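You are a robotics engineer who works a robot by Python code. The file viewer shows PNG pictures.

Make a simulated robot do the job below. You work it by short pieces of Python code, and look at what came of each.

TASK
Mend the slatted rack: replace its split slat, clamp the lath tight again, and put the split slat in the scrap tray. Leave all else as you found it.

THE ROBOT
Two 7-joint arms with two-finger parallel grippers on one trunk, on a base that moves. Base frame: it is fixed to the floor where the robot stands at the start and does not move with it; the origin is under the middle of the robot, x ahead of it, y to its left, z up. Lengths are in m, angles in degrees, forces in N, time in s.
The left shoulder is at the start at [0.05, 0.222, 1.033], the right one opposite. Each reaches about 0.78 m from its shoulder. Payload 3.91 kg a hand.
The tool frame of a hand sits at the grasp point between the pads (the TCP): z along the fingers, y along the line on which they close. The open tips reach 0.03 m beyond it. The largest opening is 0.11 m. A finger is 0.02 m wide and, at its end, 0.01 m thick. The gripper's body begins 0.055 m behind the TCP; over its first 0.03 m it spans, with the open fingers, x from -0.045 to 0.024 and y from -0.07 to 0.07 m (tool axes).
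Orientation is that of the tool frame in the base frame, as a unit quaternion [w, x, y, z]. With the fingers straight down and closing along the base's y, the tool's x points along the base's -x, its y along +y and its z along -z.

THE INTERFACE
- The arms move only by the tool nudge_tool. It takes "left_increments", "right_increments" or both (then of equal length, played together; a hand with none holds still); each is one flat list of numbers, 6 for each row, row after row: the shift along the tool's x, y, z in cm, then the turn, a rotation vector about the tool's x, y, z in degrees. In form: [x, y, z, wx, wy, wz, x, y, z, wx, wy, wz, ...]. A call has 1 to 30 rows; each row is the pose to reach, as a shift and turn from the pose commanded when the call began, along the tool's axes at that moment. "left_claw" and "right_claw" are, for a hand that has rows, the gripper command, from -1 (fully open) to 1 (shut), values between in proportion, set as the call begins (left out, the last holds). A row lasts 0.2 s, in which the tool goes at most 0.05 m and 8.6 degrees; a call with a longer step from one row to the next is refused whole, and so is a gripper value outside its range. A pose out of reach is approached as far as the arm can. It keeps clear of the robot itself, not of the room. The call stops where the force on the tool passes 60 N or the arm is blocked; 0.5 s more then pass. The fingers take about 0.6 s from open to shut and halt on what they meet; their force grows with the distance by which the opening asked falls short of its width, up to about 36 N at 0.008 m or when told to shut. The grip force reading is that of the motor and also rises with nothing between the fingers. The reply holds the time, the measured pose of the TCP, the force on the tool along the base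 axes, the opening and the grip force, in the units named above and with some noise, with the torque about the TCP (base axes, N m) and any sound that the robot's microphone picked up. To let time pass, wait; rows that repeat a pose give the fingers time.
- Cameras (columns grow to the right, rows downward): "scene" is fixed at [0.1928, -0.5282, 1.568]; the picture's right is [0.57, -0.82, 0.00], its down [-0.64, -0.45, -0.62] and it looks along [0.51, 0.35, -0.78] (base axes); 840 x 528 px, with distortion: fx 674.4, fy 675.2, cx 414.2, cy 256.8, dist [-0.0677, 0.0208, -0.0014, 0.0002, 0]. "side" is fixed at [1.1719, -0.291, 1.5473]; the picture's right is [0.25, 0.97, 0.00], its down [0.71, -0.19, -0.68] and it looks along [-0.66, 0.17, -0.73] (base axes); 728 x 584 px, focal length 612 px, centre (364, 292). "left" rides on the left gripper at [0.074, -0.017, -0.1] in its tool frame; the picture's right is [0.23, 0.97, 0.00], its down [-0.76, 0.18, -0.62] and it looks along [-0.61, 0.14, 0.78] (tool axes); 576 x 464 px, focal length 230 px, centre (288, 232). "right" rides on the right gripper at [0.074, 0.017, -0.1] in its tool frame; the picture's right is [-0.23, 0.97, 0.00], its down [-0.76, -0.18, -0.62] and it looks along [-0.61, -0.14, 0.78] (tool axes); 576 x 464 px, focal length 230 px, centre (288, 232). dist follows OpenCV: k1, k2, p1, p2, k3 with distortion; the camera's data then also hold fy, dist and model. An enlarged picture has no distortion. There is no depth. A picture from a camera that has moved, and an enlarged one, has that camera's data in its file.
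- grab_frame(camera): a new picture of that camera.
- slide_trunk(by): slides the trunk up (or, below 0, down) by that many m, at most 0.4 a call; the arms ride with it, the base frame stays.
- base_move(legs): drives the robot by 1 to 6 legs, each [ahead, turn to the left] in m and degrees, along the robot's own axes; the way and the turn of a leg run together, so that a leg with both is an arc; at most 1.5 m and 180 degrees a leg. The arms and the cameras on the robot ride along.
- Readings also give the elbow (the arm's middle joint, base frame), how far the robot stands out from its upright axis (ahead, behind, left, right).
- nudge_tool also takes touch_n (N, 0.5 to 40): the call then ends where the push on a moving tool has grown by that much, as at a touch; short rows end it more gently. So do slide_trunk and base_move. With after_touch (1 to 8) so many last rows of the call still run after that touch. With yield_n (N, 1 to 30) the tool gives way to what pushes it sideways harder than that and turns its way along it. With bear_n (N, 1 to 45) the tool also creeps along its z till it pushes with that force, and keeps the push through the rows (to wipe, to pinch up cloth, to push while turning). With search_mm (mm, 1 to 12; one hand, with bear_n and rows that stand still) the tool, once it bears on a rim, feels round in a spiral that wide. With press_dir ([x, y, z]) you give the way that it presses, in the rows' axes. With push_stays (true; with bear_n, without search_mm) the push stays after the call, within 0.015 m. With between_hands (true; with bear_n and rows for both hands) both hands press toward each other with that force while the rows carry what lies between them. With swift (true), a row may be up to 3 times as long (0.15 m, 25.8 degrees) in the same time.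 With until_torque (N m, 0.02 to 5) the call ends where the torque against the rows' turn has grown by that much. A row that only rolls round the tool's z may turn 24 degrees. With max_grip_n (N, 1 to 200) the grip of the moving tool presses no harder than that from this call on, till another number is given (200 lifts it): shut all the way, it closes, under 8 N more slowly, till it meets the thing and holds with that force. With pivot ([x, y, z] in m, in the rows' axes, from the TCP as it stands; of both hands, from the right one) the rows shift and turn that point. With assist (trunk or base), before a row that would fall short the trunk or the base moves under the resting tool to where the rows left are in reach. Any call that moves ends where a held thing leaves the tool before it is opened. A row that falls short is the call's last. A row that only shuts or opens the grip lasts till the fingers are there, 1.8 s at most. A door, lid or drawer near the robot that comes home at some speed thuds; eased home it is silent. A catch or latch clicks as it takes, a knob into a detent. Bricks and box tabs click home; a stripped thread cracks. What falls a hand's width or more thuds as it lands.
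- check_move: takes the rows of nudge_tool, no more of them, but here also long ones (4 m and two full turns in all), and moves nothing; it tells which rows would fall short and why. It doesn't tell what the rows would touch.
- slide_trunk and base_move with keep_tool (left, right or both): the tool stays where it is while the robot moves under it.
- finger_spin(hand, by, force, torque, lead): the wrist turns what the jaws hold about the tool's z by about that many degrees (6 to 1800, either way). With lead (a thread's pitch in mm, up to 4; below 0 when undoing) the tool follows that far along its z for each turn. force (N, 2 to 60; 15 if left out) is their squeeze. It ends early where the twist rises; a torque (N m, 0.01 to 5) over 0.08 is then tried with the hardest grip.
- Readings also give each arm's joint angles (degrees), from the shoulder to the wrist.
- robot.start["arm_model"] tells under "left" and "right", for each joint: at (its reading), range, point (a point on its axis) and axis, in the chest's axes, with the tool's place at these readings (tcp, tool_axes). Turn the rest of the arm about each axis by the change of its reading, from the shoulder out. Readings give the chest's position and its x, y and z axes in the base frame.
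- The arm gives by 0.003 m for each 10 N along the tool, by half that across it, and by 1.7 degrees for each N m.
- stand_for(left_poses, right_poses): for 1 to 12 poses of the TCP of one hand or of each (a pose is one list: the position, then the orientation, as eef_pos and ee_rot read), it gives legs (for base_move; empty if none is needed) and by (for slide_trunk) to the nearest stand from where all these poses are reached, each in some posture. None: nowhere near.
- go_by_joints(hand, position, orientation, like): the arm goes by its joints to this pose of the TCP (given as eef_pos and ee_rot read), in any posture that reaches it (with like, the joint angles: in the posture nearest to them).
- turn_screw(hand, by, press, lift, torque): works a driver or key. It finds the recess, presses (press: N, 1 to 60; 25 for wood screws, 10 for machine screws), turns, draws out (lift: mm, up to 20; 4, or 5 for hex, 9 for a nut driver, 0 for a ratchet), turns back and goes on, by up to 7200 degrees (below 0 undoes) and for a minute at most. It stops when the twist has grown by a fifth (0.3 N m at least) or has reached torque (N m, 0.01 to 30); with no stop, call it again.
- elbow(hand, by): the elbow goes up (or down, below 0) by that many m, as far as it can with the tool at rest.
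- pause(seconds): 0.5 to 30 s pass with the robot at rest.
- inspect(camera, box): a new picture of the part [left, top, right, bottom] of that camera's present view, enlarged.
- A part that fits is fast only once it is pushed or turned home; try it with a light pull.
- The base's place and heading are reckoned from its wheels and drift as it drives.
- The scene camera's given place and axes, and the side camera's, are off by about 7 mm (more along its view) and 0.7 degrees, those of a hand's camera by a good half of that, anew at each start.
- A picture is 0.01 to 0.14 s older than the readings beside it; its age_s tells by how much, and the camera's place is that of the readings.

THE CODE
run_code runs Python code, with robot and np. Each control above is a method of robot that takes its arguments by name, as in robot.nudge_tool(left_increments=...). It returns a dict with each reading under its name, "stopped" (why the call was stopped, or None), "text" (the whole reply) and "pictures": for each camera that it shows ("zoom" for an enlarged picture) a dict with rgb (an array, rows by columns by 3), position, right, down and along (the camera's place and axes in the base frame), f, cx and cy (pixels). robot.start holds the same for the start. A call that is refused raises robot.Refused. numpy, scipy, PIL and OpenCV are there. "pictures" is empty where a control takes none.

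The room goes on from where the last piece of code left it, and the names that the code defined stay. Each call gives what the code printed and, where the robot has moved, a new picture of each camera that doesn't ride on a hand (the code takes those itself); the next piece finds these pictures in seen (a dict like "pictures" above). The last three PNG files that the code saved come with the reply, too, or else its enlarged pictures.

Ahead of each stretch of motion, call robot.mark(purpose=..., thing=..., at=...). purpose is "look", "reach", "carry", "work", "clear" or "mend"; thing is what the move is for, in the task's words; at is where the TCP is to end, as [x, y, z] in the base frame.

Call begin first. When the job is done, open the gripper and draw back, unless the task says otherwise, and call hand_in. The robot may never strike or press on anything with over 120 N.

Request:
begin()

```text
The code runs in /workdir/runs/start0.
t: 0.0
left_eef_pos: [0.4656, 0.0025, 1.017]
left_ee_rot: [0.0, 0.0, 1.0, -0.001]
left_ft_force: [0.8, 0.2, 0.9]
left_torque: [0.01, 0.01, -0.02]
left_gripper_width: 0.1097
left_finger_force: 0.2
left_joint angles: [107.6, 8.3, -81.8, 70.5, -76.7, 105.6, -114.6]
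left_elbow: [0.3349, 0.2434, 1.1257]
right_eef_pos: [0.3147, -0.3423, 1.0232]
right_ee_rot: [-0.001, 0.001, 1.0, 0.0]
right_ft_force: [-0.7, 0.2, 0.9]
right_torque: [0.01, 0.02, 0.0]
right_gripper_width: 0.1103
right_finger_force: 0.0
right_joint angles: [-2.0, 114.5, 25.4, 116.3, -57.6, 98.0, -145.3]
right_elbow: [0.071, -0.4905, 1.1606]
trunk travel left (down, up): [-0.275, 0.207]
robot x, y, heading: [-0.0008, 0.0044, -0.1]
stands out: [0.511, 0.293, 0.31, 0.562]
chest position: [-0.0005, 0.0001, 1.0329]
chest axes: [[1.0, 0.0, 0.0], [0.0, 1.0, 0.0], [0.0, 0.0, 1.0]]
at 0 s; pictures: scene, side
```

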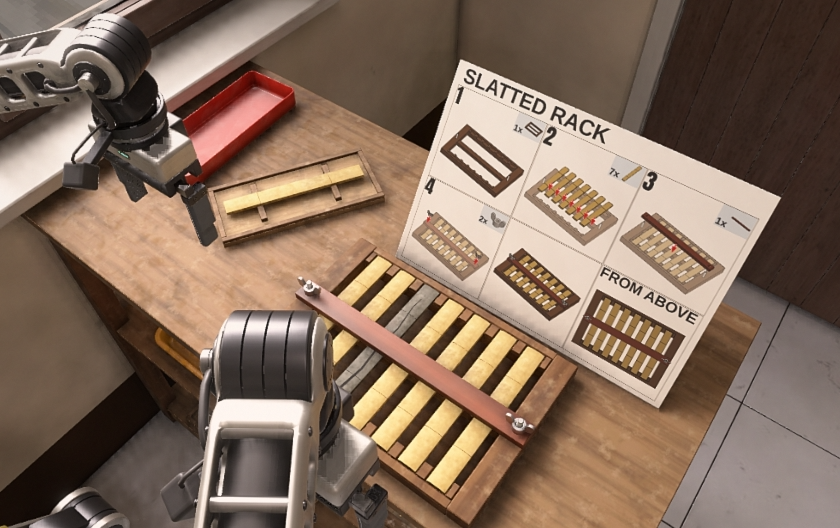

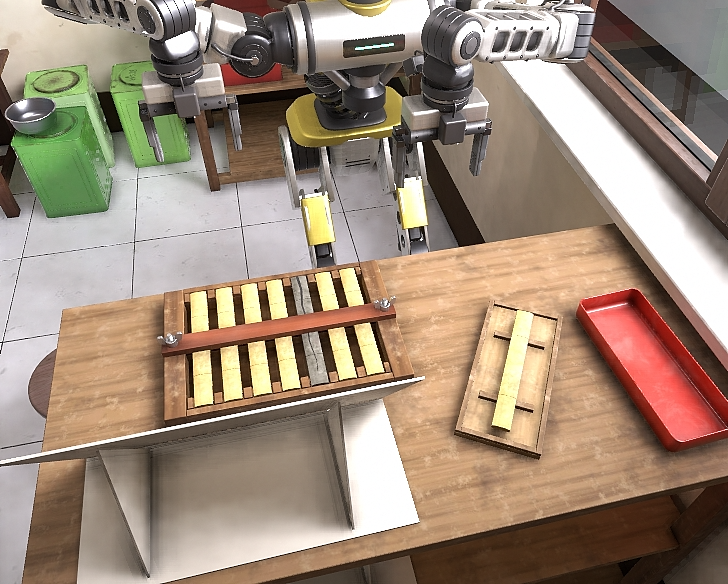

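```python
from PIL import Image
print(robot.start.keys())
print(robot.start['arm_model'])
def sv(p,n): Image.fromarray(p['rgb']).save(n)
r=robot.inspect(camera='scene',box=[390,50,790,410]); sv(r['pictures']['zoom'],'a.png'); print({k:v for k,v in r['pictures']['zoom'].items() if k!='rgb'}, r['pictures']['zoom']['rgb'].shape)
r=robot.inspect(camera='side',box=[140,240,440,440]); sv(r['pictures']['zoom'],'b.png')
r=robot.inspect(camera='scene',box=[270,220,590,528]); sv(r['pictures']['zoom'],'c.png')
```

```text
dict_keys(['stopped', 'text', 't', 'left_eef_pos', 'left_ee_rot', 'left_ft_force', 'left_torque', 'left_gripper_width', 'left_finger_force', 'left_joint angles', 'left_elbow', 'right_eef_pos', 'right_ee_rot', 'right_ft_force', 'right_torque', 'right_gripper_width', 'right_finger_force', 'right_joint angles', 'right_elbow', 'trunk travel left (down, up)', 'robot x, y, heading', 'stands out', 'chest position', 'chest axes', 'pictures', 'arm_model'])
{'left': {'at': [107.55, 8.28, -81.75, 70.5, -76.71, 105.61, -114.64], 'range': [[-66.0, 170.0], [-23.0, 147.0], [-147.0, 147.0], [2.0, 144.0], [-164.0, 164.0], [-115.0, 115.0], [-172.0, 172.0]], 'point': [[0.05, 0.1578, 0.0], [0.05, 0.2222, 0.0], [0.1342, 0.2351, 0.0266], [0.3326, 0.2455, 0.0924], [0.3869, 0.1741, 0.1216], [0.4656, 0.0027, 0.1743], [0.4656, 0.0027, 0.1193]], 'axis': [[0.0, -1.0, 0.0], [-0.3016, 0.0, 0.9534], [-0.9435, -0.1439, -0.2984], [0.3182, -0.142, -0.9374], [-0.4022, 0.8751, -0.269], [0.9087, 0.4176, -0.0001], [0.0002, -0.0001, 1.0]], 'slides': [False, False, False, False, False, False, False], 'tcp': [0.4656, 0.0027, -0.0157], 'tool_axes': [[-1.0, -0.0007, 0.0002], [-0.0007, 1.0, 0.0001], [-0.0002, 0.0001, -1.0]]}, 'right': {'at': [-1.96, 114.48, 25.4, 116.31, -57.62, 97.96, -145.33], 'range': [[-66.0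, 170.0], [-23.0, 147.0], [-147.0, 147.0], [2.0, 144.0], [-164.0, 164.0], [-115.0, 115.0], [-172.0, 172.0]], 'point': [[0.05, -0.1578, 0.0], [0.05, -0.2222, 0.0], [0.0513, -0.3035, 0.037], [0.0725, -0.4895, 0.1304], [0.156, -0.4524, 0.1538], [0.3156, -0.3422, 0.1809], [0.3156, -0.3422, 0.1259]], 'axis': [[0.0, -1.0, 0.0], [-0.9994, 0.0, 0.0342], [0.0142, -0.9101, 0.4141], [-0.4006, 0.3743, 0.8363], [0.8149, 0.5627, 0.1385], [-0.5682, 0.8229, -0.0001], [0.0, -0.0001, -1.0]], 'slides': [False, False, False, False, False, False, False], 'tcp': [0.3156, -0.3422, -0.0091], 'tool_axes': [[-1.0, 0.0009, 0.0], [0.0009, 1.0, -0.0001], [0.0, -0.0001, -1.0]]}}
{'position': array([ 0.1928, -0.5282,  1.568 ]), 'right': array([ 0.5705, -0.8213,  0.    ]), 'down': array([-0.6431, -0.4467, -0.6219]), 'along': array([ 0.5108,  0.3548, -0.7831]), 'f': 963.1, 'cx': 195.9, 'cy': 301.5, 'age_s': 0.092} (526, 840, 3)
at 0 s; pictures: a.png, b.png, c.png
```

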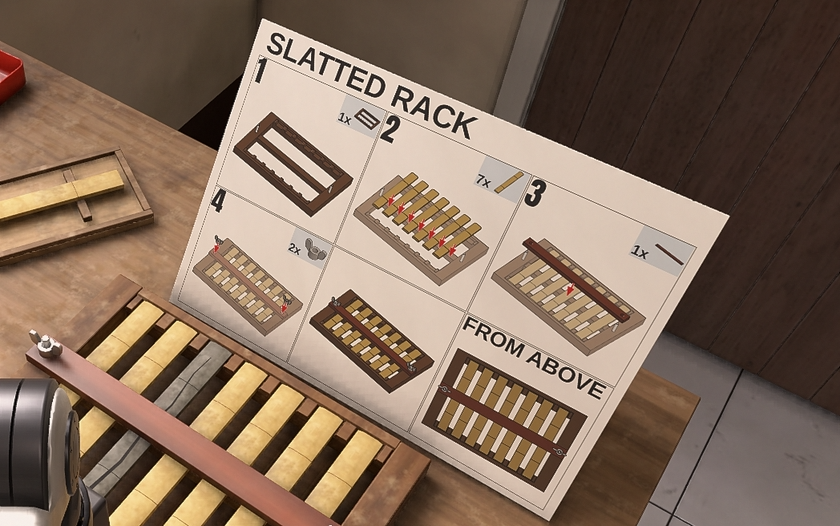

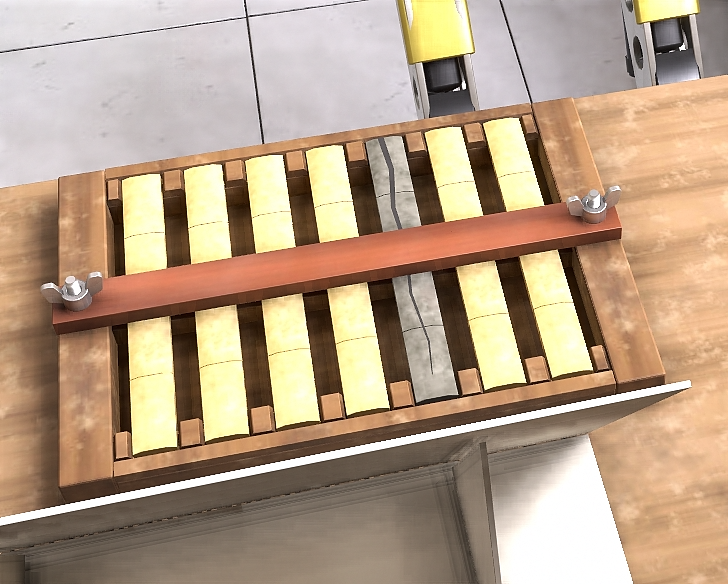

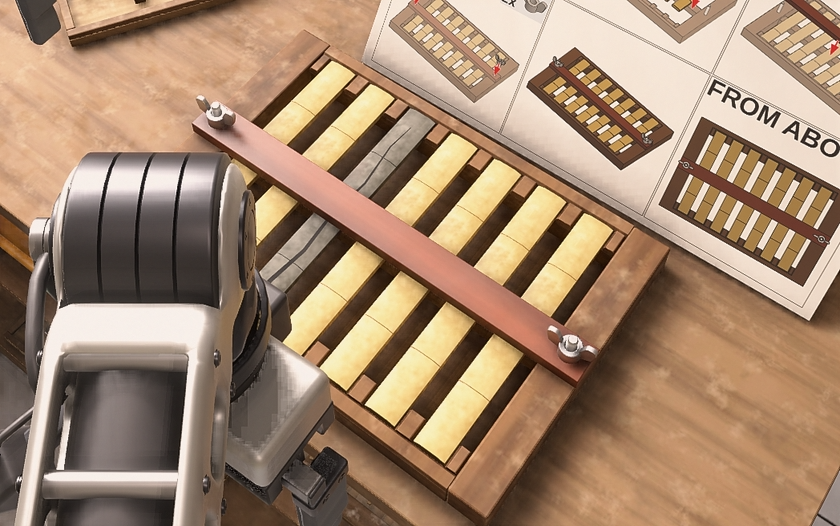

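```python
Z={}
def zoom(cam,box,name):
    r=robot.inspect(camera=cam,box=box); p=r['pictures']['zoom']; Z[name]=p; sv(p,name+'.png'); return p
zoom('scene',[400,80,620,240],'a')
zoom('scene',[400,180,620,330],'b')
zoom('scene',[560,170,780,400],'c')
```

```text
at 0 s; pictures: a.png, b.png, c.png
```

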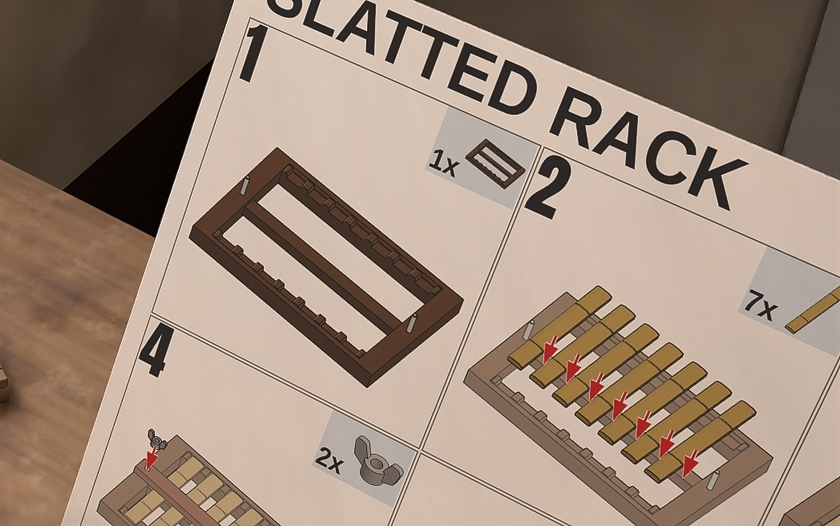

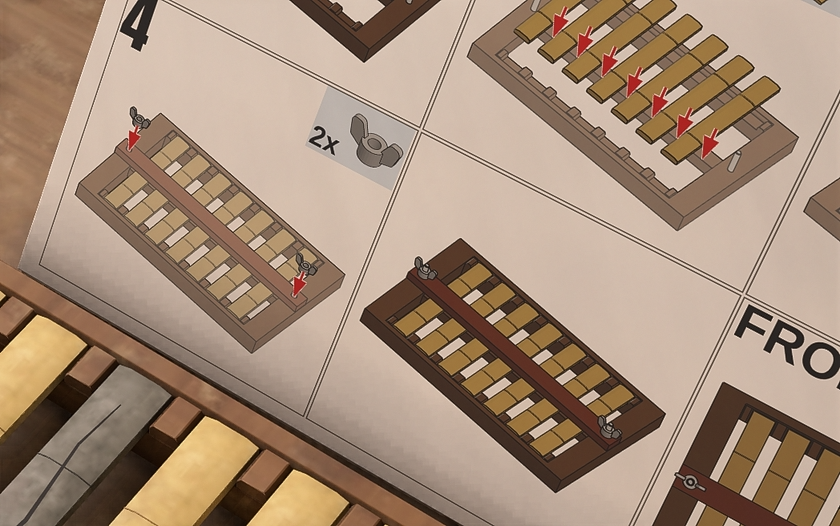

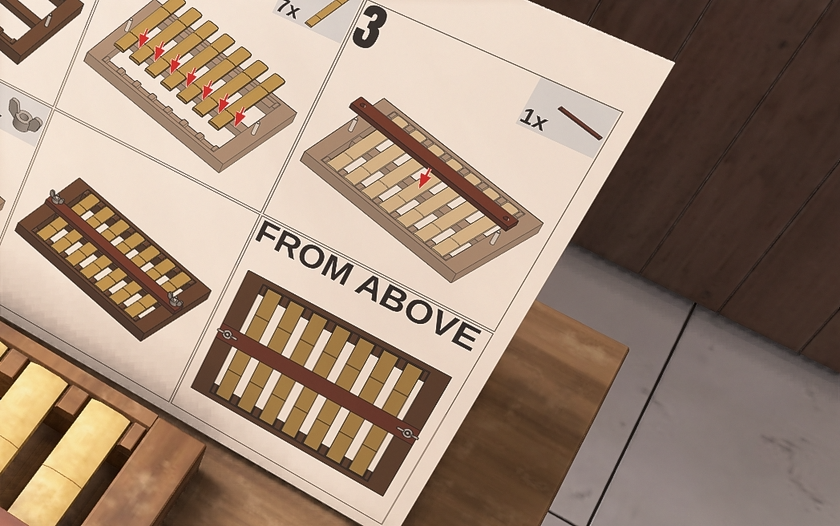

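```python
zoom('side',[140,310,210,370],'sR')
zoom('side',[350,275,420,335],'sL')
zoom('side',[430,270,728,480],'sT')
```

```text
at 0 s; pictures: sR.png, sL.png, sT.png
```

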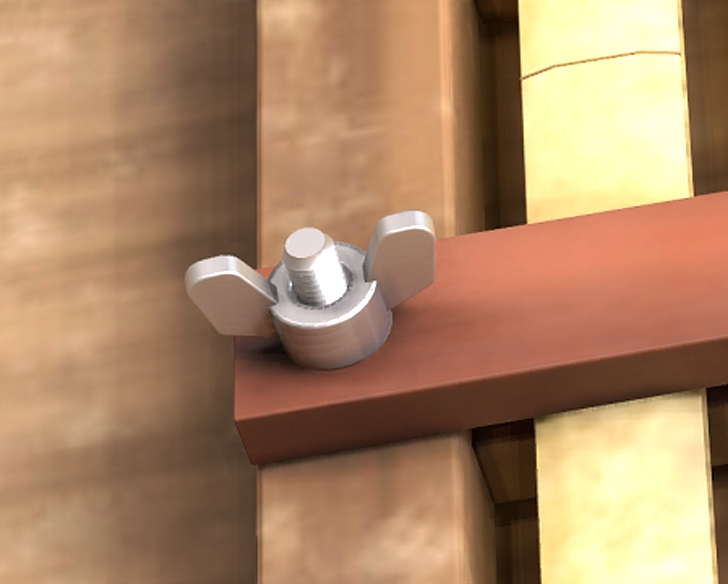

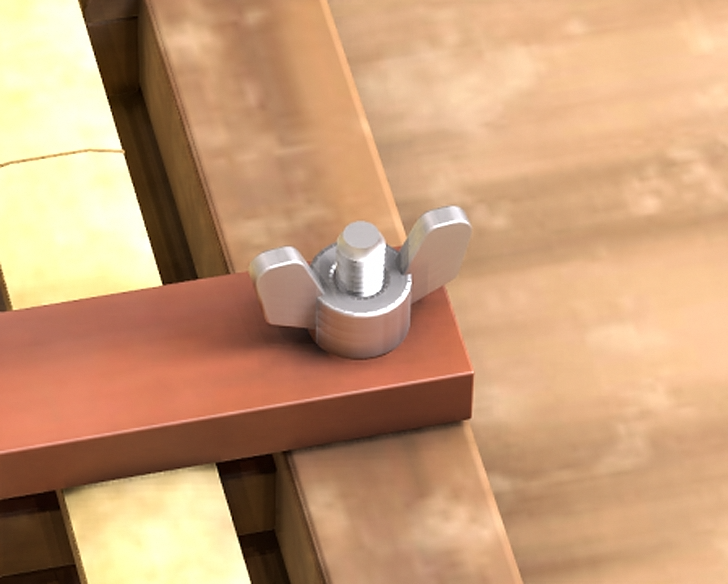

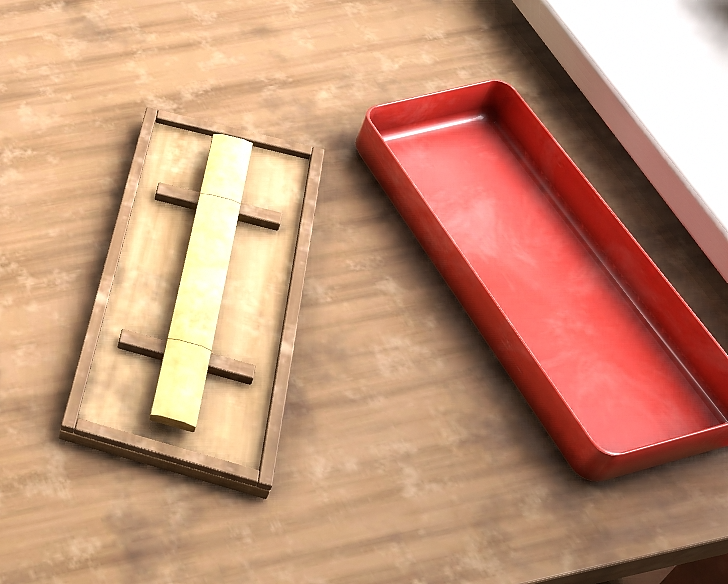

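```python
zoom('scene',[470,390,570,460],'cR')
zoom('scene',[260,255,360,325],'cL')
zoom('scene',[160,60,410,260],'cT')
```

```text
at 0 s; pictures: cR.png, cL.png, cT.png
```

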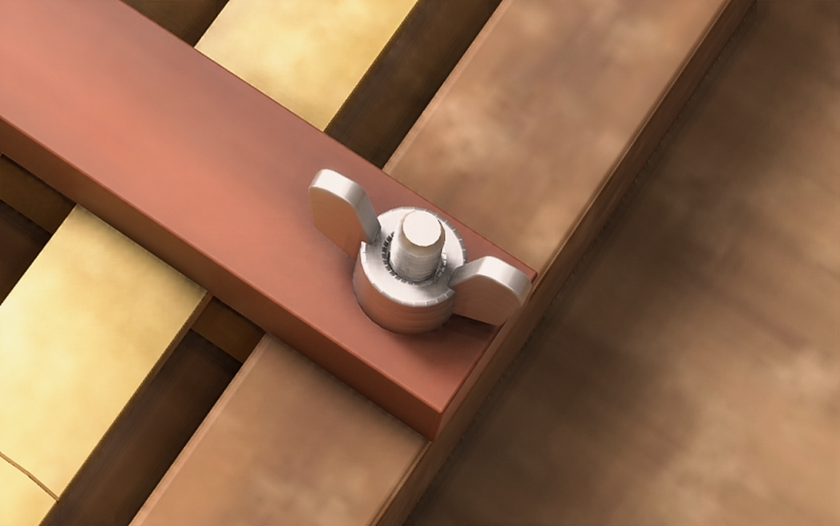

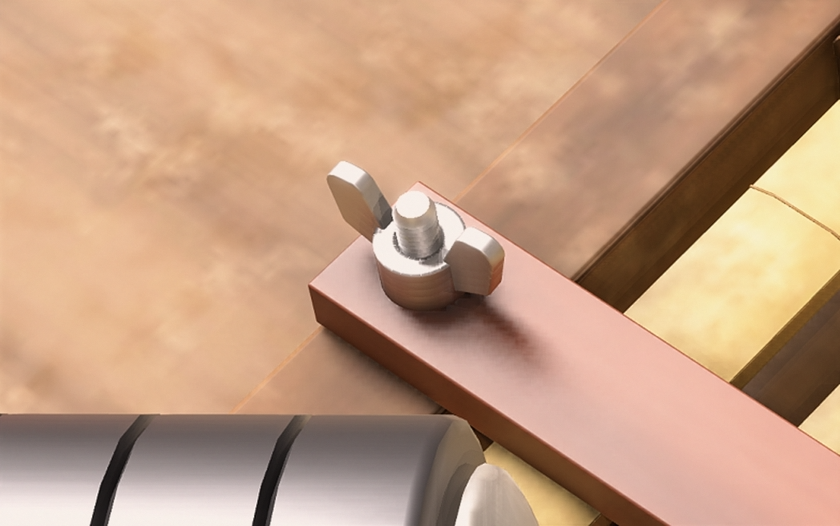

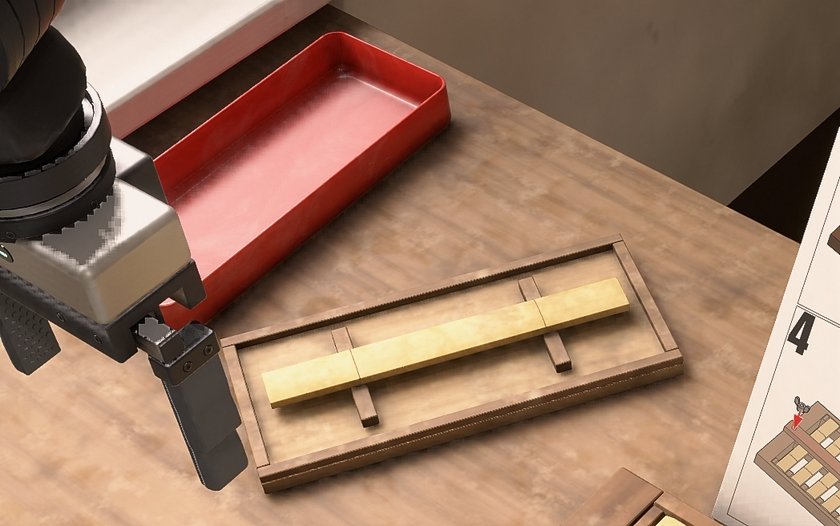

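```python
def ray(p,uv):
    u,v=uv
    if 'dist' in p and p.get('dist') is not None:
        import cv2
        K=np.array([[p['f'],0,p['cx']],[0,p.get('fy',p['f']),p['cy']],[0,0,1.]])
        x,y=cv2.undistortPoints(np.array([[[u,v]]],float),K,np.array(p['dist'],float))[0,0]
    else:
        x=(u-p['cx'])/p['f']; y=(v-p['cy'])/p['f']
    d=np.array(p['along'])+x*np.array(p['right'])+y*np.array(p['down'])
    return np.array(p['position'],float), d/np.linalg.norm(d)
def tri(*obs):
    A=np.zeros((3,3)); b=np.zeros(3); rs=[]
    for p,uv in obs:
        o,d=ray(p,uv); M=np.eye(3)-np.outer(d,d); A+=M; b+=M@o; rs.append((o,M))
    X=np.linalg.solve(A,b)
    return X,[round(float(np.linalg.norm(M@(X-o))),4) for o,M in rs]
def onz(p,uv,z):
    o,d=ray(p,uv); return o+d*(z-o[2])/d[2]
def proj(p,X):
    d=np.array(X)-p['position']; z=d@p['along']
    return np.array([p['cx']+p['f']*(d@p['right'])/z, p['cy']+p['f']*(d@p['down'])/z])
np.set_printoptions(precision=4,suppress=True)
print('studR',tri((Z['sR'],(305,243)),(Z['cR'],(422,228))))
print('studL',tri((Z['sL'],(360,236)),(Z['cL'],(412,205))))
print('lath corner R far top',tri((Z['sR'],(235,419)),(Z['cR'],(537,273))))
print('lath corner L far top',tri((Z['sL'],(473,373)),(Z['cL'],(418,182))))
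print('wing R out',tri((Z['sR'],(213,264)),(Z['cR'],(503,270))))
print('wing R in',tri((Z['sR'],(405,219)),(Z['cR'],(331,180))))
print('wing L out',tri((Z['sL'],(445,214)),(Z['cL'],(345,171))))
print('wing L in',tri((Z['sL'],(275,256)),(Z['cL'],(480,240))))
print('new slat far -y',tri((Z['sT'],(151,415)),(Z['cT'],(629,302))))
print('new slat far +y',tri((Z['sT'],(195,426)),(Z['cT'],(617,278))))
print('new slat near -y',tri((Z['sT'],(213,134)),(Z['cT'],(271,402))))
print('new slat near +y',tri((Z['sT'],(252,142)),(Z['cT'],(262,374))))
print('tray far -y top',tri((Z['sT'],(61,428)),(Z['cT'],(683,355))))
print('tray far +y top',tri((Z['sT'],(272,486)),(Z['cT'],(620,234))))
print('tray near -y top',tri((Z['sT'],(147,107)),(Z['cT'],(261,476))))
for c in ['left','right']:
    r=robot.grab_frame(camera=c); p=r['pictures'][c]; Z[c+'0']=p; sv(p,c+'.png'); print({k:v for k,v in p.items() if k!='rgb'})
```

```text
studR (array([ 0.542 , -0.4322,  0.8308]), [0.0051, 0.0051])
studL (array([ 0.5556, -0.0982,  0.8309]), [0.0034, 0.0034])
lath corner R far top (array([ 0.5559, -0.4486,  0.8094]), [0.0053, 0.0053])
lath corner L far top (array([ 0.5709, -0.083 ,  0.8094]), [0.0036, 0.0036])
wing R out (array([ 0.5429, -0.4461,  0.8312]), [0.0052, 0.0052])
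wing R in (array([ 0.5411, -0.4166,  0.8308]), [0.0046, 0.0046])
wing L out (array([ 0.5545, -0.0834,  0.831 ]), [0.0032, 0.0032])
wing L in (array([ 0.5565, -0.113 ,  0.831 ]), [0.0037, 0.0037])
new slat far -y (array([ 0.7906, -0.0099,  0.7962]), [0.0033, 0.0033])
new slat far +y (array([0.8038, 0.0106, 0.796 ]), [0.0041, 0.0041])
new slat near -y (array([0.603 , 0.1141, 0.7952]), [0.0028, 0.0028])
new slat near +y (array([0.6165, 0.1355, 0.7952]), [0.0033, 0.0033])
tray far -y top (array([ 0.7803, -0.0591,  0.7865]), [0.0031, 0.0031])
tray far +y top (array([0.8449, 0.0405, 0.7868]), [0.004, 0.004])
tray near -y top (array([0.5624, 0.0851, 0.7865]), [0.0031, 0.0031])
{'position': array([ 0.3916, -0.0147,  1.1176]), 'right': array([-0.2271,  0.9739, -0.0001]), 'down': array([0.7625, 0.1779, 0.6222]), 'along': array([ 0.6059,  0.1412, -0.7829]), 'f': 230.0, 'cx': 288.0, 'cy': 232.0, 'age_s': 0.108}
{'position': array([ 0.2419, -0.3253,  1.1237]), 'right': array([ 0.2286,  0.9735, -0.0011]), 'down': array([ 0.7615, -0.1781,  0.6231]), 'along': array([ 0.6065, -0.1432, -0.7821]), 'f': 230.0, 'cx': 288.0, 'cy': 232.0, 'age_s': 0.11}
at 0 s; pictures: left.png, right.png
```

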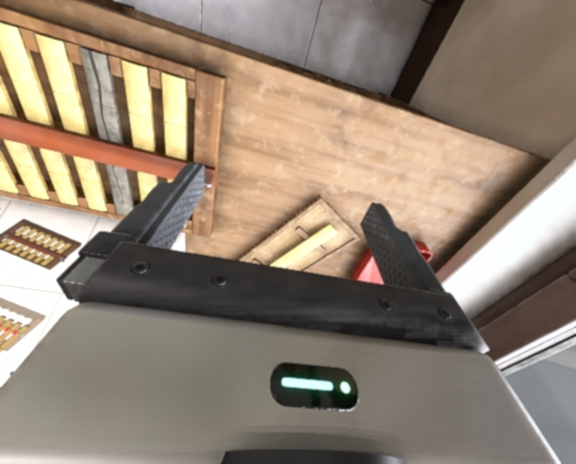

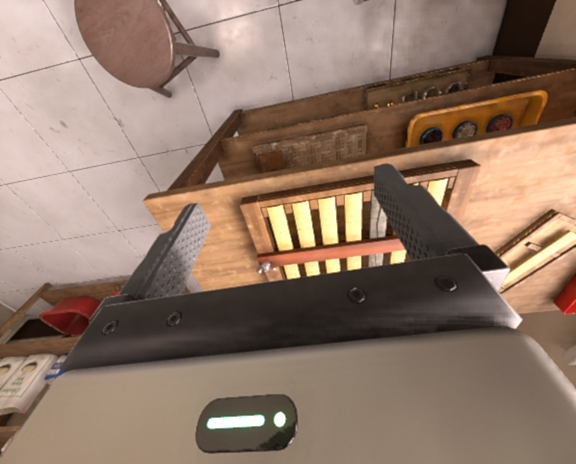

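```python
from scipy.spatial.transform import Rotation as Rot
def R_of(q): return Rot.from_quat([q[1],q[2],q[3],q[0]]).as_matrix()
def q_of(R):
    q=Rot.from_matrix(R).as_quat(); return [float(q[3]),float(q[0]),float(q[1]),float(q[2])]
S=robot.start
from PIL import ImageDraw
def overlay(p,pts,name,col=(255,0,0),r=2):
    im=Image.fromarray(p['rgb']).copy(); d=ImageDraw.Draw(im)
    for X in pts:
        u,v=proj(p,X); d.ellipse([u-r,v-r,u+r,v+r],outline=col)
    im.save(name)
def tips(st,h):
    R=R_of(st[h+'_ee_rot']); P=np.array(st[h+'_eef_pos']); w=st[h+'_gripper_width']/2
    return [P+R@np.array([x,s*(w+t),0.03]) for s in(-1,1) for x in(-.01,.01) for t in (0,.01)]
p=zoom('side',[385,110,505,200],'sHL'); overlay(p,tips(S,'left'),'sHL.png')
p=zoom('side',[135,90,255,180],'sHR'); overlay(p,tips(S,'right'),'sHR.png')
p=zoom('scene',[100,150,250,260],'cHL'); overlay(p,tips(S,'left'),'cHL.png')
```

```text
at 0 s; pictures: sHL.png, sHR.png, cHL.png
```

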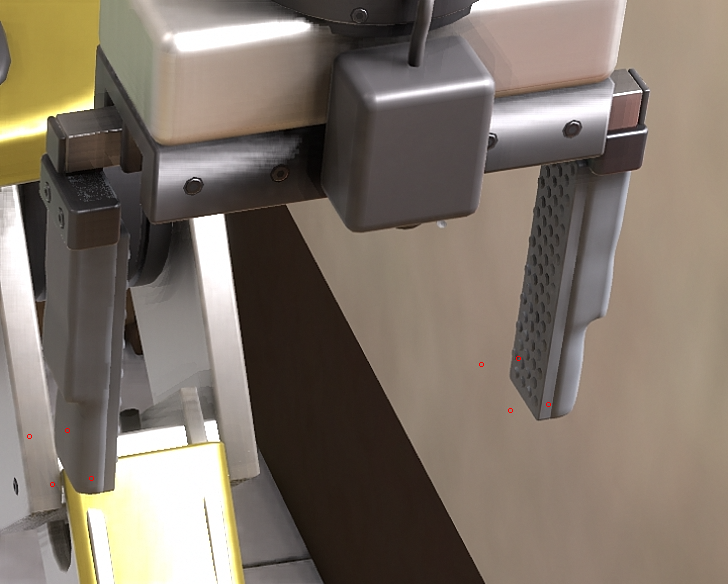

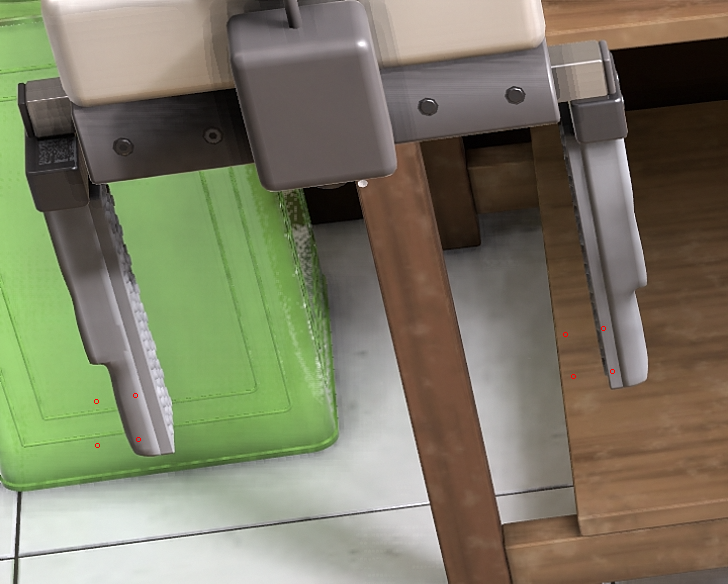

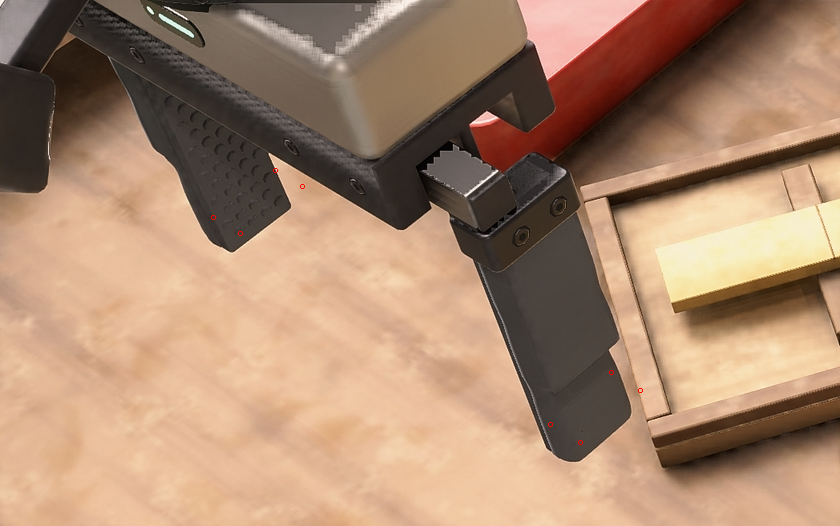

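```python
zoom('left',[130,50,260,240],'lA')
zoom('left',[230,180,450,290],'lB')
zoom('right',[170,150,330,290],'rA')
```

```text
at 0 s; pictures: lA.png, lB.png, rA.png
```

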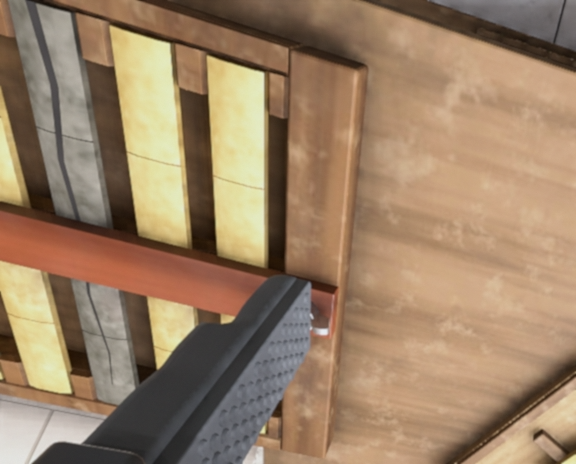

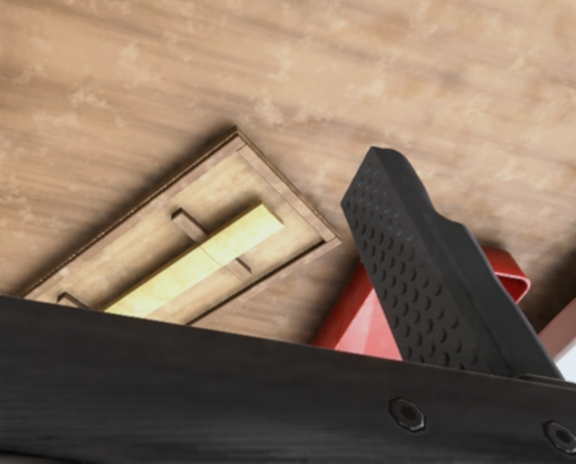

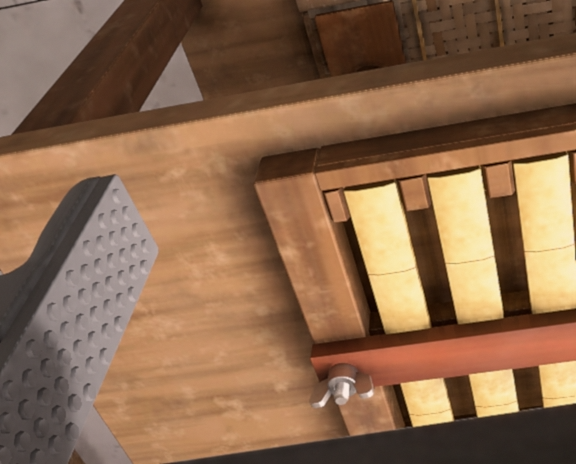

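```python
zoom('right',[350,140,500,260],'rB')
zoom('side',[280,250,430,400],'sA')
zoom('side',[150,275,300,430],'sB')
```

```text
at 0 s; pictures: rB.png, sA.png, sB.png
```

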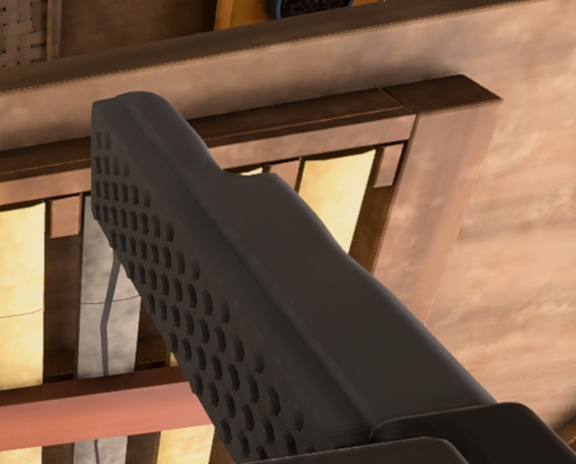

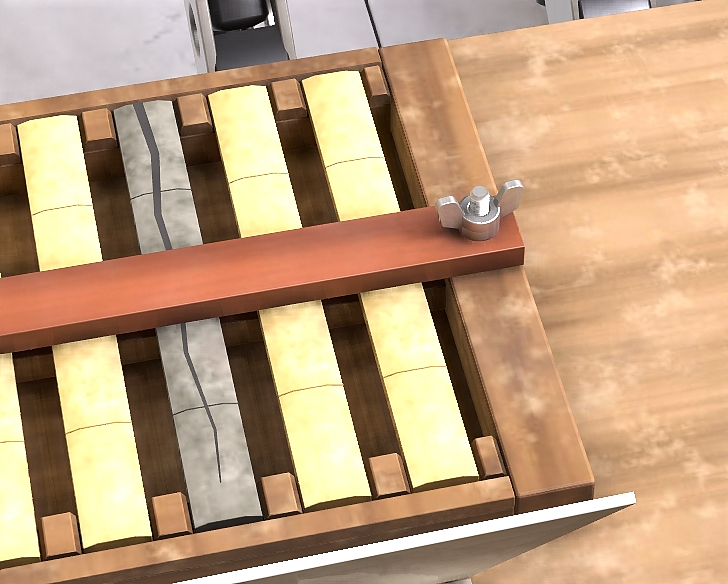

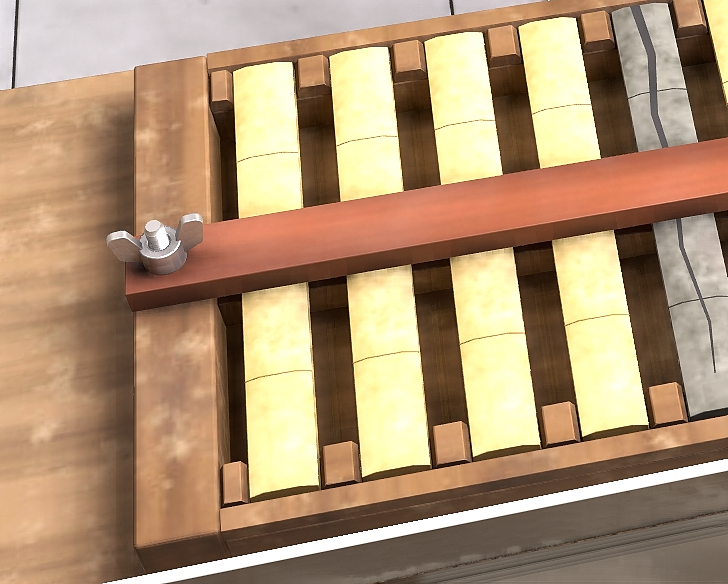

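```python
zoom('scene',[330,230,490,330],'cA')
zoom('scene',[450,320,610,420],'cB')
zoom('scene',[360,428,520,528],'cC')
```

```text
at 0 s; pictures: cA.png, cB.png, cC.png
```

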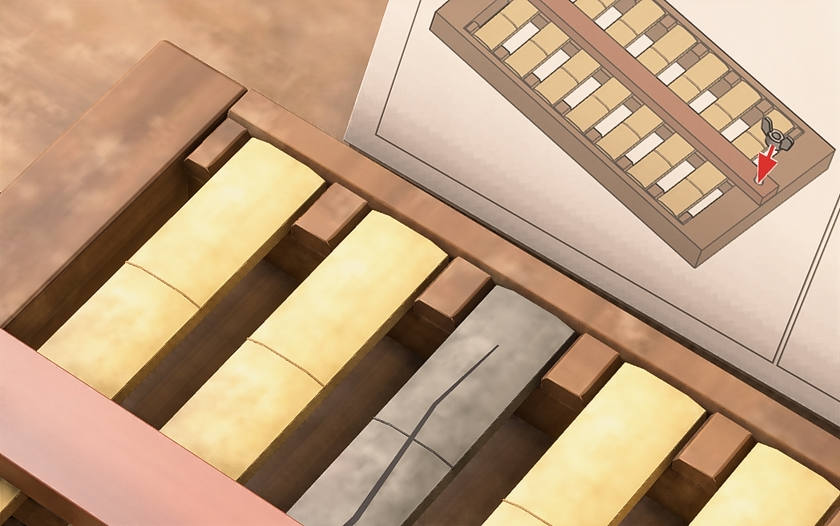

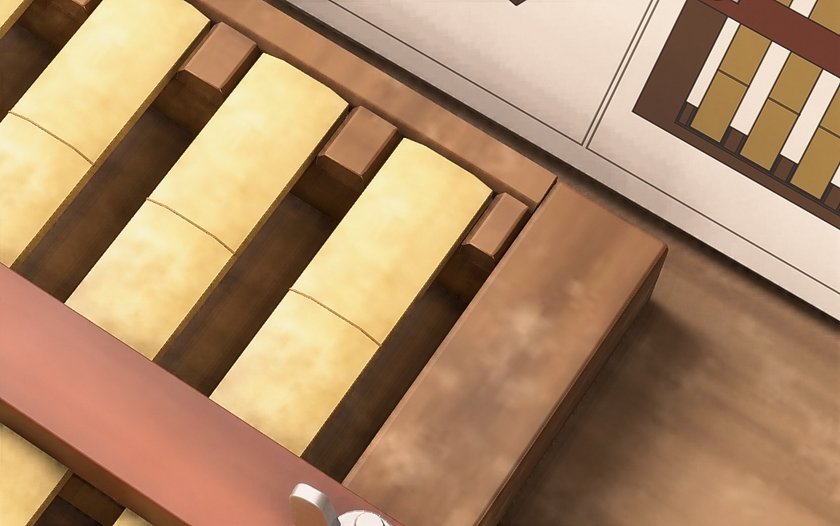

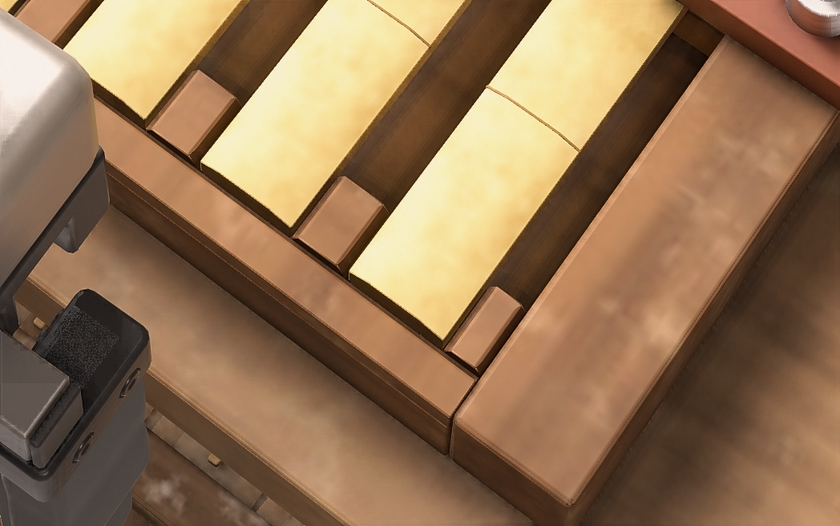

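```python
from scipy.optimize import least_squares
for n in Z:
    c={'s':'side','c':'scene','l':'left','r':'right'}.get(n[0]) if n not in('a','b','c') else 'scene'
    Z[n]['cam']=c
    if c in('left','right'): Z[n]['Rt']=R_of(S[c+'_ee_rot']); Z[n]['Pt']=np.array(S[c+'_eef_pos'])
CAL={c:np.zeros(6) for c in['side','scene','left','right']}
def cor(p,cal=None):
    cal=cal or CAL; k=cal[p['cam']]
    M=np.array([p['right'],p['down'],p['along']],float).T
    q=dict(p); q['position']=np.array(p['position'])+M@k[:3]
    M2=M@Rot.from_rotvec(k[3:]).as_matrix(); q['right'],q['down'],q['along']=M2.T
    return q
OBS={
'studR':[('sR',305,243),('cR',422,228),('rA',342,400)],
'studL':[('sL',360,236),('cL',412,205)],
'lathRf':[('sR',235,419),('cR',537,273)],
'lathRn':[('cR',442,413),('rA',311,359)],
'lathLf':[('sL',473,373),('cL',418,182)],
'lathLn':[('cL',309,286),('lA',335,293)],
'frFL':[('sA',594,483),('cA',163,40),('lA',326,456)],
'frNL':[('sA',446,38),('lA',364,68),('rB',502,99)],
'frNR':[('sB',135,67),('cC',571,505),('rA',256,184)],
'frFR':[('sB',136,545),('cB',667,245)],
'crack':[('sA',220,481),('cA',497,346),('lA',113,385)],
's1f+':[('sA',444,366),('cA',126,263)],'s1f-':[('sA',385,375),('cA',200,307)],
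's2f+':[('sA',342,385),('cA',247,339)],'s2f-':[('sA',279,395),('cA',323,385)],
's3f+':[('sA',234,403),('cA',374,418)],'s3f-':[('sA',172,414),('cA',452,468)],
's7f+':[('sB',311,371),('cB',290,290)],'s7f-':[('sB',245,381),('cB',380,345)],
's7n+':[('sB',298,153),('cC',486,87),('rA',416,267)],'s7n-':[('sB',237,161),('cC',579,151),('rA',368,274)],
's1n+':[('sA',382,157),('lA',264,188)],'s1n-':[('sA',325,165),('lA',214,175)],
's2n+':[('sA',286,173),('lA',181,166)],'s2n-':[('sA',230,182),('lA',127,152)],
's3n+':[('sA',190,189),('lA',94,142),('rB',139,295)],'s3n-':[('sA',131,198),('lA',37,128),('rB',80,302)],
'newN-':[('sT',213,134),('cT',271,402),('lB',262,204)],'newN+':[('sT',252,142),('cT',262,374),('lB',283,225)],
'newF-':[('sT',151,415),('cT',629,302)],'newF+':[('sT',195,426),('cT',617,278)],
'wRo':[('sR',213,264),('cR',503,270)],'wRi':[('sR',405,219),('cR',331,180)],
'wLo':[('sL',445,214),('cL',345,171)],'wLi':[('sL',275,256),('cL',480,240)],
}
# finger obs: pic,u,v,hand,state,sx,sy
FOBS=[('sHL',540,419,'left',S,-1,1),('sHL',511,376,'left',S,1,1),('sHL',114,491,'left',S,-1,-1),
('sHR',174,453,'right',S,-1,-1),('sHR',610,388,'right',S,-1,1),
('cHL',232,252,'left',S,1,1),('cHL',291,208,'left',S,-1,1),
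('lA',310,281,'left',S,1,-1),('lA',310,350,'left',S,-1,-1),('lB',372,147,'left',S,1,1),('lB',341,204,'left',S,-1,1),
('rA',116,175,'right',S,1,-1),('rA',158,250,'right',S,-1,-1),('rB',93,102,'right',S,1,1),('rB',93,212,'right',S,-1,1)]
PTS={}
def BA(verbose=True):
    global FG
    names=list(OBS); cams=list(CAL)
    x0=np.concatenate([CAL[c] for c in cams]+[np.zeros(3)]+[tri(*[(cor(Z[n]),(u,v)) for n,u,v in OBS[k]])[0] for k in names])
    def res(x,lab=False):
        cal={c:x[6*i:6*i+6] for i,c in enumerate(cams)}; fg=x[24:27]; out=[]; L=[]
        cc={}
        def C(n):
            if n not in cc: cc[n]=cor(Z[n],cal)
            return cc[n]
        for j,k in enumerate(names):
            X=x[27+3*j:30+3*j]
            for n,u,v in OBS[k]:
                p=C(n); dist=np.linalg.norm(X-p['position']); s=np.hypot(1.5,0.0003*p['f']/dist)
                out+=list((proj(p,X)-[u,v])/s); L+=[(k,n)]*2
        for n,u,v,h,st,sx,sy in FOBS:
            X=np.array(st[h+'_eef_pos'])+R_of(st[h+'_ee_rot'])@np.array([sx*(.01+fg[0]),sy*(min(st[h+'_gripper_width'],.11)/2+fg[1]),.03+fg[2]])
            p=C(n); dist=np.linalg.norm(X-p['position']); s=np.hypot(1.5,0.0005*p['f']/dist)
            out+=list((proj(p,X)-[u,v])/s); L+=[('F'+h,n)]*2
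        for c in cams:
            k=1 if c in('side','scene') else .55
            out+=list(cal[c][:3]/(k*np.array([.004,.004,.007])))+list(cal[c][3:]/(k*np.radians(.45))); L+=[('prior',c)]*6
        out+=list(fg/.001); L+=[('fg','')]*3
        return (np.array(out),L) if lab else np.array(out)
    s=least_squares(res,x0,loss='soft_l1',x_scale=1e-3)
    for i,c in enumerate(cams): CAL[c]=s.x[6*i:6*i+6]
    FG=s.x[24:27]
    cov=np.linalg.inv(s.jac.T@s.jac); sd=np.sqrt(np.diag(cov))
    for j,k in enumerate(names): PTS[k]=s.x[27+3*j:30+3*j]
    if verbose:
        for c in cams: print(c,CAL[c][:3]*1e3,np.degrees(CAL[c][3:]))
        print('fg',FG)
        for j,k in enumerate(names): print(k,PTS[k],sd[27+3*j:30+3*j])
        r,L=res(s.x,True); print('rms',r.std(),[(L[i],round(r[i],1)) for i in range(len(r)) if abs(r[i])>2])
BA()
```

```text
side [-5.0892 -0.15   -5.7285] [ 0.0871 -0.1264  0.0099]
scene [ 3.1633 -2.0095  4.248 ] [ 0.1374 -0.2035  0.237 ]
left [-0.8212  1.0159 -5.6088] [-0.0792 -0.025  -0.0696]
right [ 1.7947 -1.7833 -0.6505] [-0.1671  0.1459 -0.1768]
fg [-0.0003  0.0012  0.0002]
studR [ 0.5433 -0.4346  0.838 ] [0.0009 0.0008 0.0014]
studL [ 0.5566 -0.103   0.8387] [0.0006 0.0005 0.0013]
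lathRf [ 0.5572 -0.4508  0.8166] [0.001  0.0008 0.0014]
lathRn [ 0.5277 -0.4498  0.8171] [0.0014 0.0008 0.0025]
lathLf [ 0.5718 -0.0878  0.8173] [0.0007 0.0005 0.0013]
lathLn [ 0.5424 -0.0867  0.8172] [0.0009 0.0007 0.0017]
frFL [ 0.6812 -0.0924  0.8031] [0.0009 0.0007 0.0015]
frNL [ 0.432  -0.0818  0.8029] [0.0008 0.0009 0.0016]
frNR [ 0.4187 -0.4447  0.8035] [0.001  0.0008 0.0015]
frFR [ 0.6664 -0.4543  0.8034] [0.0011 0.001  0.0017]
crack [ 0.6459 -0.2306  0.8059] [0.0009 0.0007 0.0015]
s1f+ [ 0.6129 -0.1327  0.8041] [0.0008 0.0007 0.0015]
s1f- [ 0.6121 -0.1577  0.8048] [0.0009 0.0009 0.0016]
s2f+ [ 0.6115 -0.1742  0.8037] [0.0008 0.0007 0.0015]
s2f- [ 0.6106 -0.1996  0.8043] [0.0008 0.0007 0.0015]
s3f+ [ 0.6097 -0.2169  0.8043] [0.0009 0.0008 0.0015]
s3f- [ 0.6086 -0.2419  0.8039] [0.0009 0.0007 0.0015]
s7f+ [ 0.6031 -0.3841  0.8029] [0.001  0.0008 0.0015]
s7f- [ 0.602  -0.4096  0.8037] [0.001  0.0009 0.0015]
s7n+ [ 0.4873 -0.3793  0.8032] [0.0009 0.0007 0.0015]
s7n- [ 0.4861 -0.405   0.804 ] [0.0009 0.0008 0.0015]
s1n+ [ 0.497  -0.1285  0.8043] [0.0009 0.0007 0.0016]
s1n- [ 0.4961 -0.1534  0.8051] [0.0009 0.0007 0.0016]
s2n+ [ 0.4957 -0.1702  0.8043] [0.0009 0.0007 0.0016]
s2n- [ 0.4949 -0.1952  0.8051] [0.0009 0.0008 0.0016]
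s3n+ [ 0.4941 -0.2119  0.8039] [0.0008 0.0006 0.0014]
s3n- [ 0.4929 -0.2373  0.8042] [0.001  0.0007 0.0015]
newN- [0.604  0.1083 0.8033] [0.001  0.001  0.0017]
newN+ [0.6174 0.1291 0.8034] [0.0011 0.0012 0.0018]
newF- [ 0.7906 -0.0142  0.8024] [0.0012 0.0011 0.002 ]
newF+ [0.8036 0.0064 0.8021] [0.0013 0.0013 0.0022]
wRo [ 0.5442 -0.4485  0.8383] [0.0009 0.0008 0.0014]
wRi [ 0.5424 -0.4192  0.8381] [0.0009 0.0008 0.0014]
wLo [ 0.5555 -0.0883  0.8388] [0.0007 0.0005 0.0013]
wLi [ 0.5575 -0.1177  0.8388] [0.0006 0.0005 0.0013]
rms 0.4356229700028112 [(('frNL', 'lA'), np.float64(-2.0))]
at 0 s; pictures: none, as the robot has not moved
```

```python
zoom('side',[158,326,184,350],'sR2')
zoom('side',[480,405,525,441],'sN2')
zoom('side',[300,362,345,398],'sS2')
def T(*o): 
    X,e=tri(*[(cor(Z[n]),(u,v)) for n,u,v in o]); return X,e
def vert(n,uv,xy):
    o,d=ray(cor(Z[n]),uv); t=((np.array(xy[:2])-o[:2])@d[:2])/(d[:2]@d[:2]); return (o+t*d)
print('lath bottom', vert('sR',(255,463),PTS['lathRf']), vert('cR',(434,441),PTS['lathRn']), vert('sL',(471,418),PTS['lathLf']),vert('cL',(317,322),PTS['lathLn']))
print('frame bottom', vert('rA',(261,158),PTS['frNR']), vert('rB',(462,74),PTS['frNL']))
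print('tray',T(('sT',61,428),('cT',683,355)),T(('sT',272,486),('cT',620,234)),T(('sT',147,107),('cT',261,476)))
X=T(('sT',61,428),('cT',683,355))[0]; print('tray bottom',vert('cT',(684,373),X))
X=T(('sT',147,107),('cT',261,476))[0]; print('tray bottom',vert('cT',(267,494),X))
print('new slat bottom', vert('cT',(631,310),PTS['newF-']), vert('cT',(274,409),PTS['newN-']))
# hub
print('hub top centre', vert('sR',(323,285),PTS['studR']), vert('cR',(412,256),PTS['studR']))
for uv in [(273,305),(378,285)]: print(onz(cor(Z['sR']),uv,0.828))
for uv in [(185,275),(436,228)]: print(onz(cor(Z['sR']),uv,0.836))
for uv in [(285,255),(334,248)]: print(onz(cor(Z['sR']),uv,0.836))
```

```text
lath bottom [ 0.5571 -0.4505  0.8051] [ 0.5277 -0.4499  0.806 ] [ 0.5719 -0.0878  0.806 ] [ 0.5424 -0.0867  0.8059]
frame bottom [ 0.4182 -0.4455  0.7789] [ 0.4322 -0.0819  0.7788]
tray (array([ 0.7802, -0.0633,  0.7927]), [0.0006, 0.0006]) (array([0.8447, 0.0361, 0.7927]), [0.0006, 0.0006]) (array([0.5637, 0.0791, 0.795 ]), [0.0001, 0.0001])
tray bottom [ 0.7799 -0.0629  0.7772]
tray bottom [0.5634 0.0793 0.779 ]
new slat bottom [ 0.791  -0.0147  0.7955] [0.6042 0.1082 0.7973]
hub top centre [ 0.5433 -0.4344  0.8275] [ 0.5433 -0.4343  0.8276]
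[ 0.5457 -0.4419  0.828 ]
[ 0.5459 -0.426   0.828 ]
[ 0.5433 -0.4531  0.836 ]
[ 0.5437 -0.4154  0.836 ]
[ 0.5432 -0.4381  0.836 ]
[ 0.5437 -0.4308  0.836 ]
at 0 s; pictures: sR2.png, sN2.png, sS2.png
```

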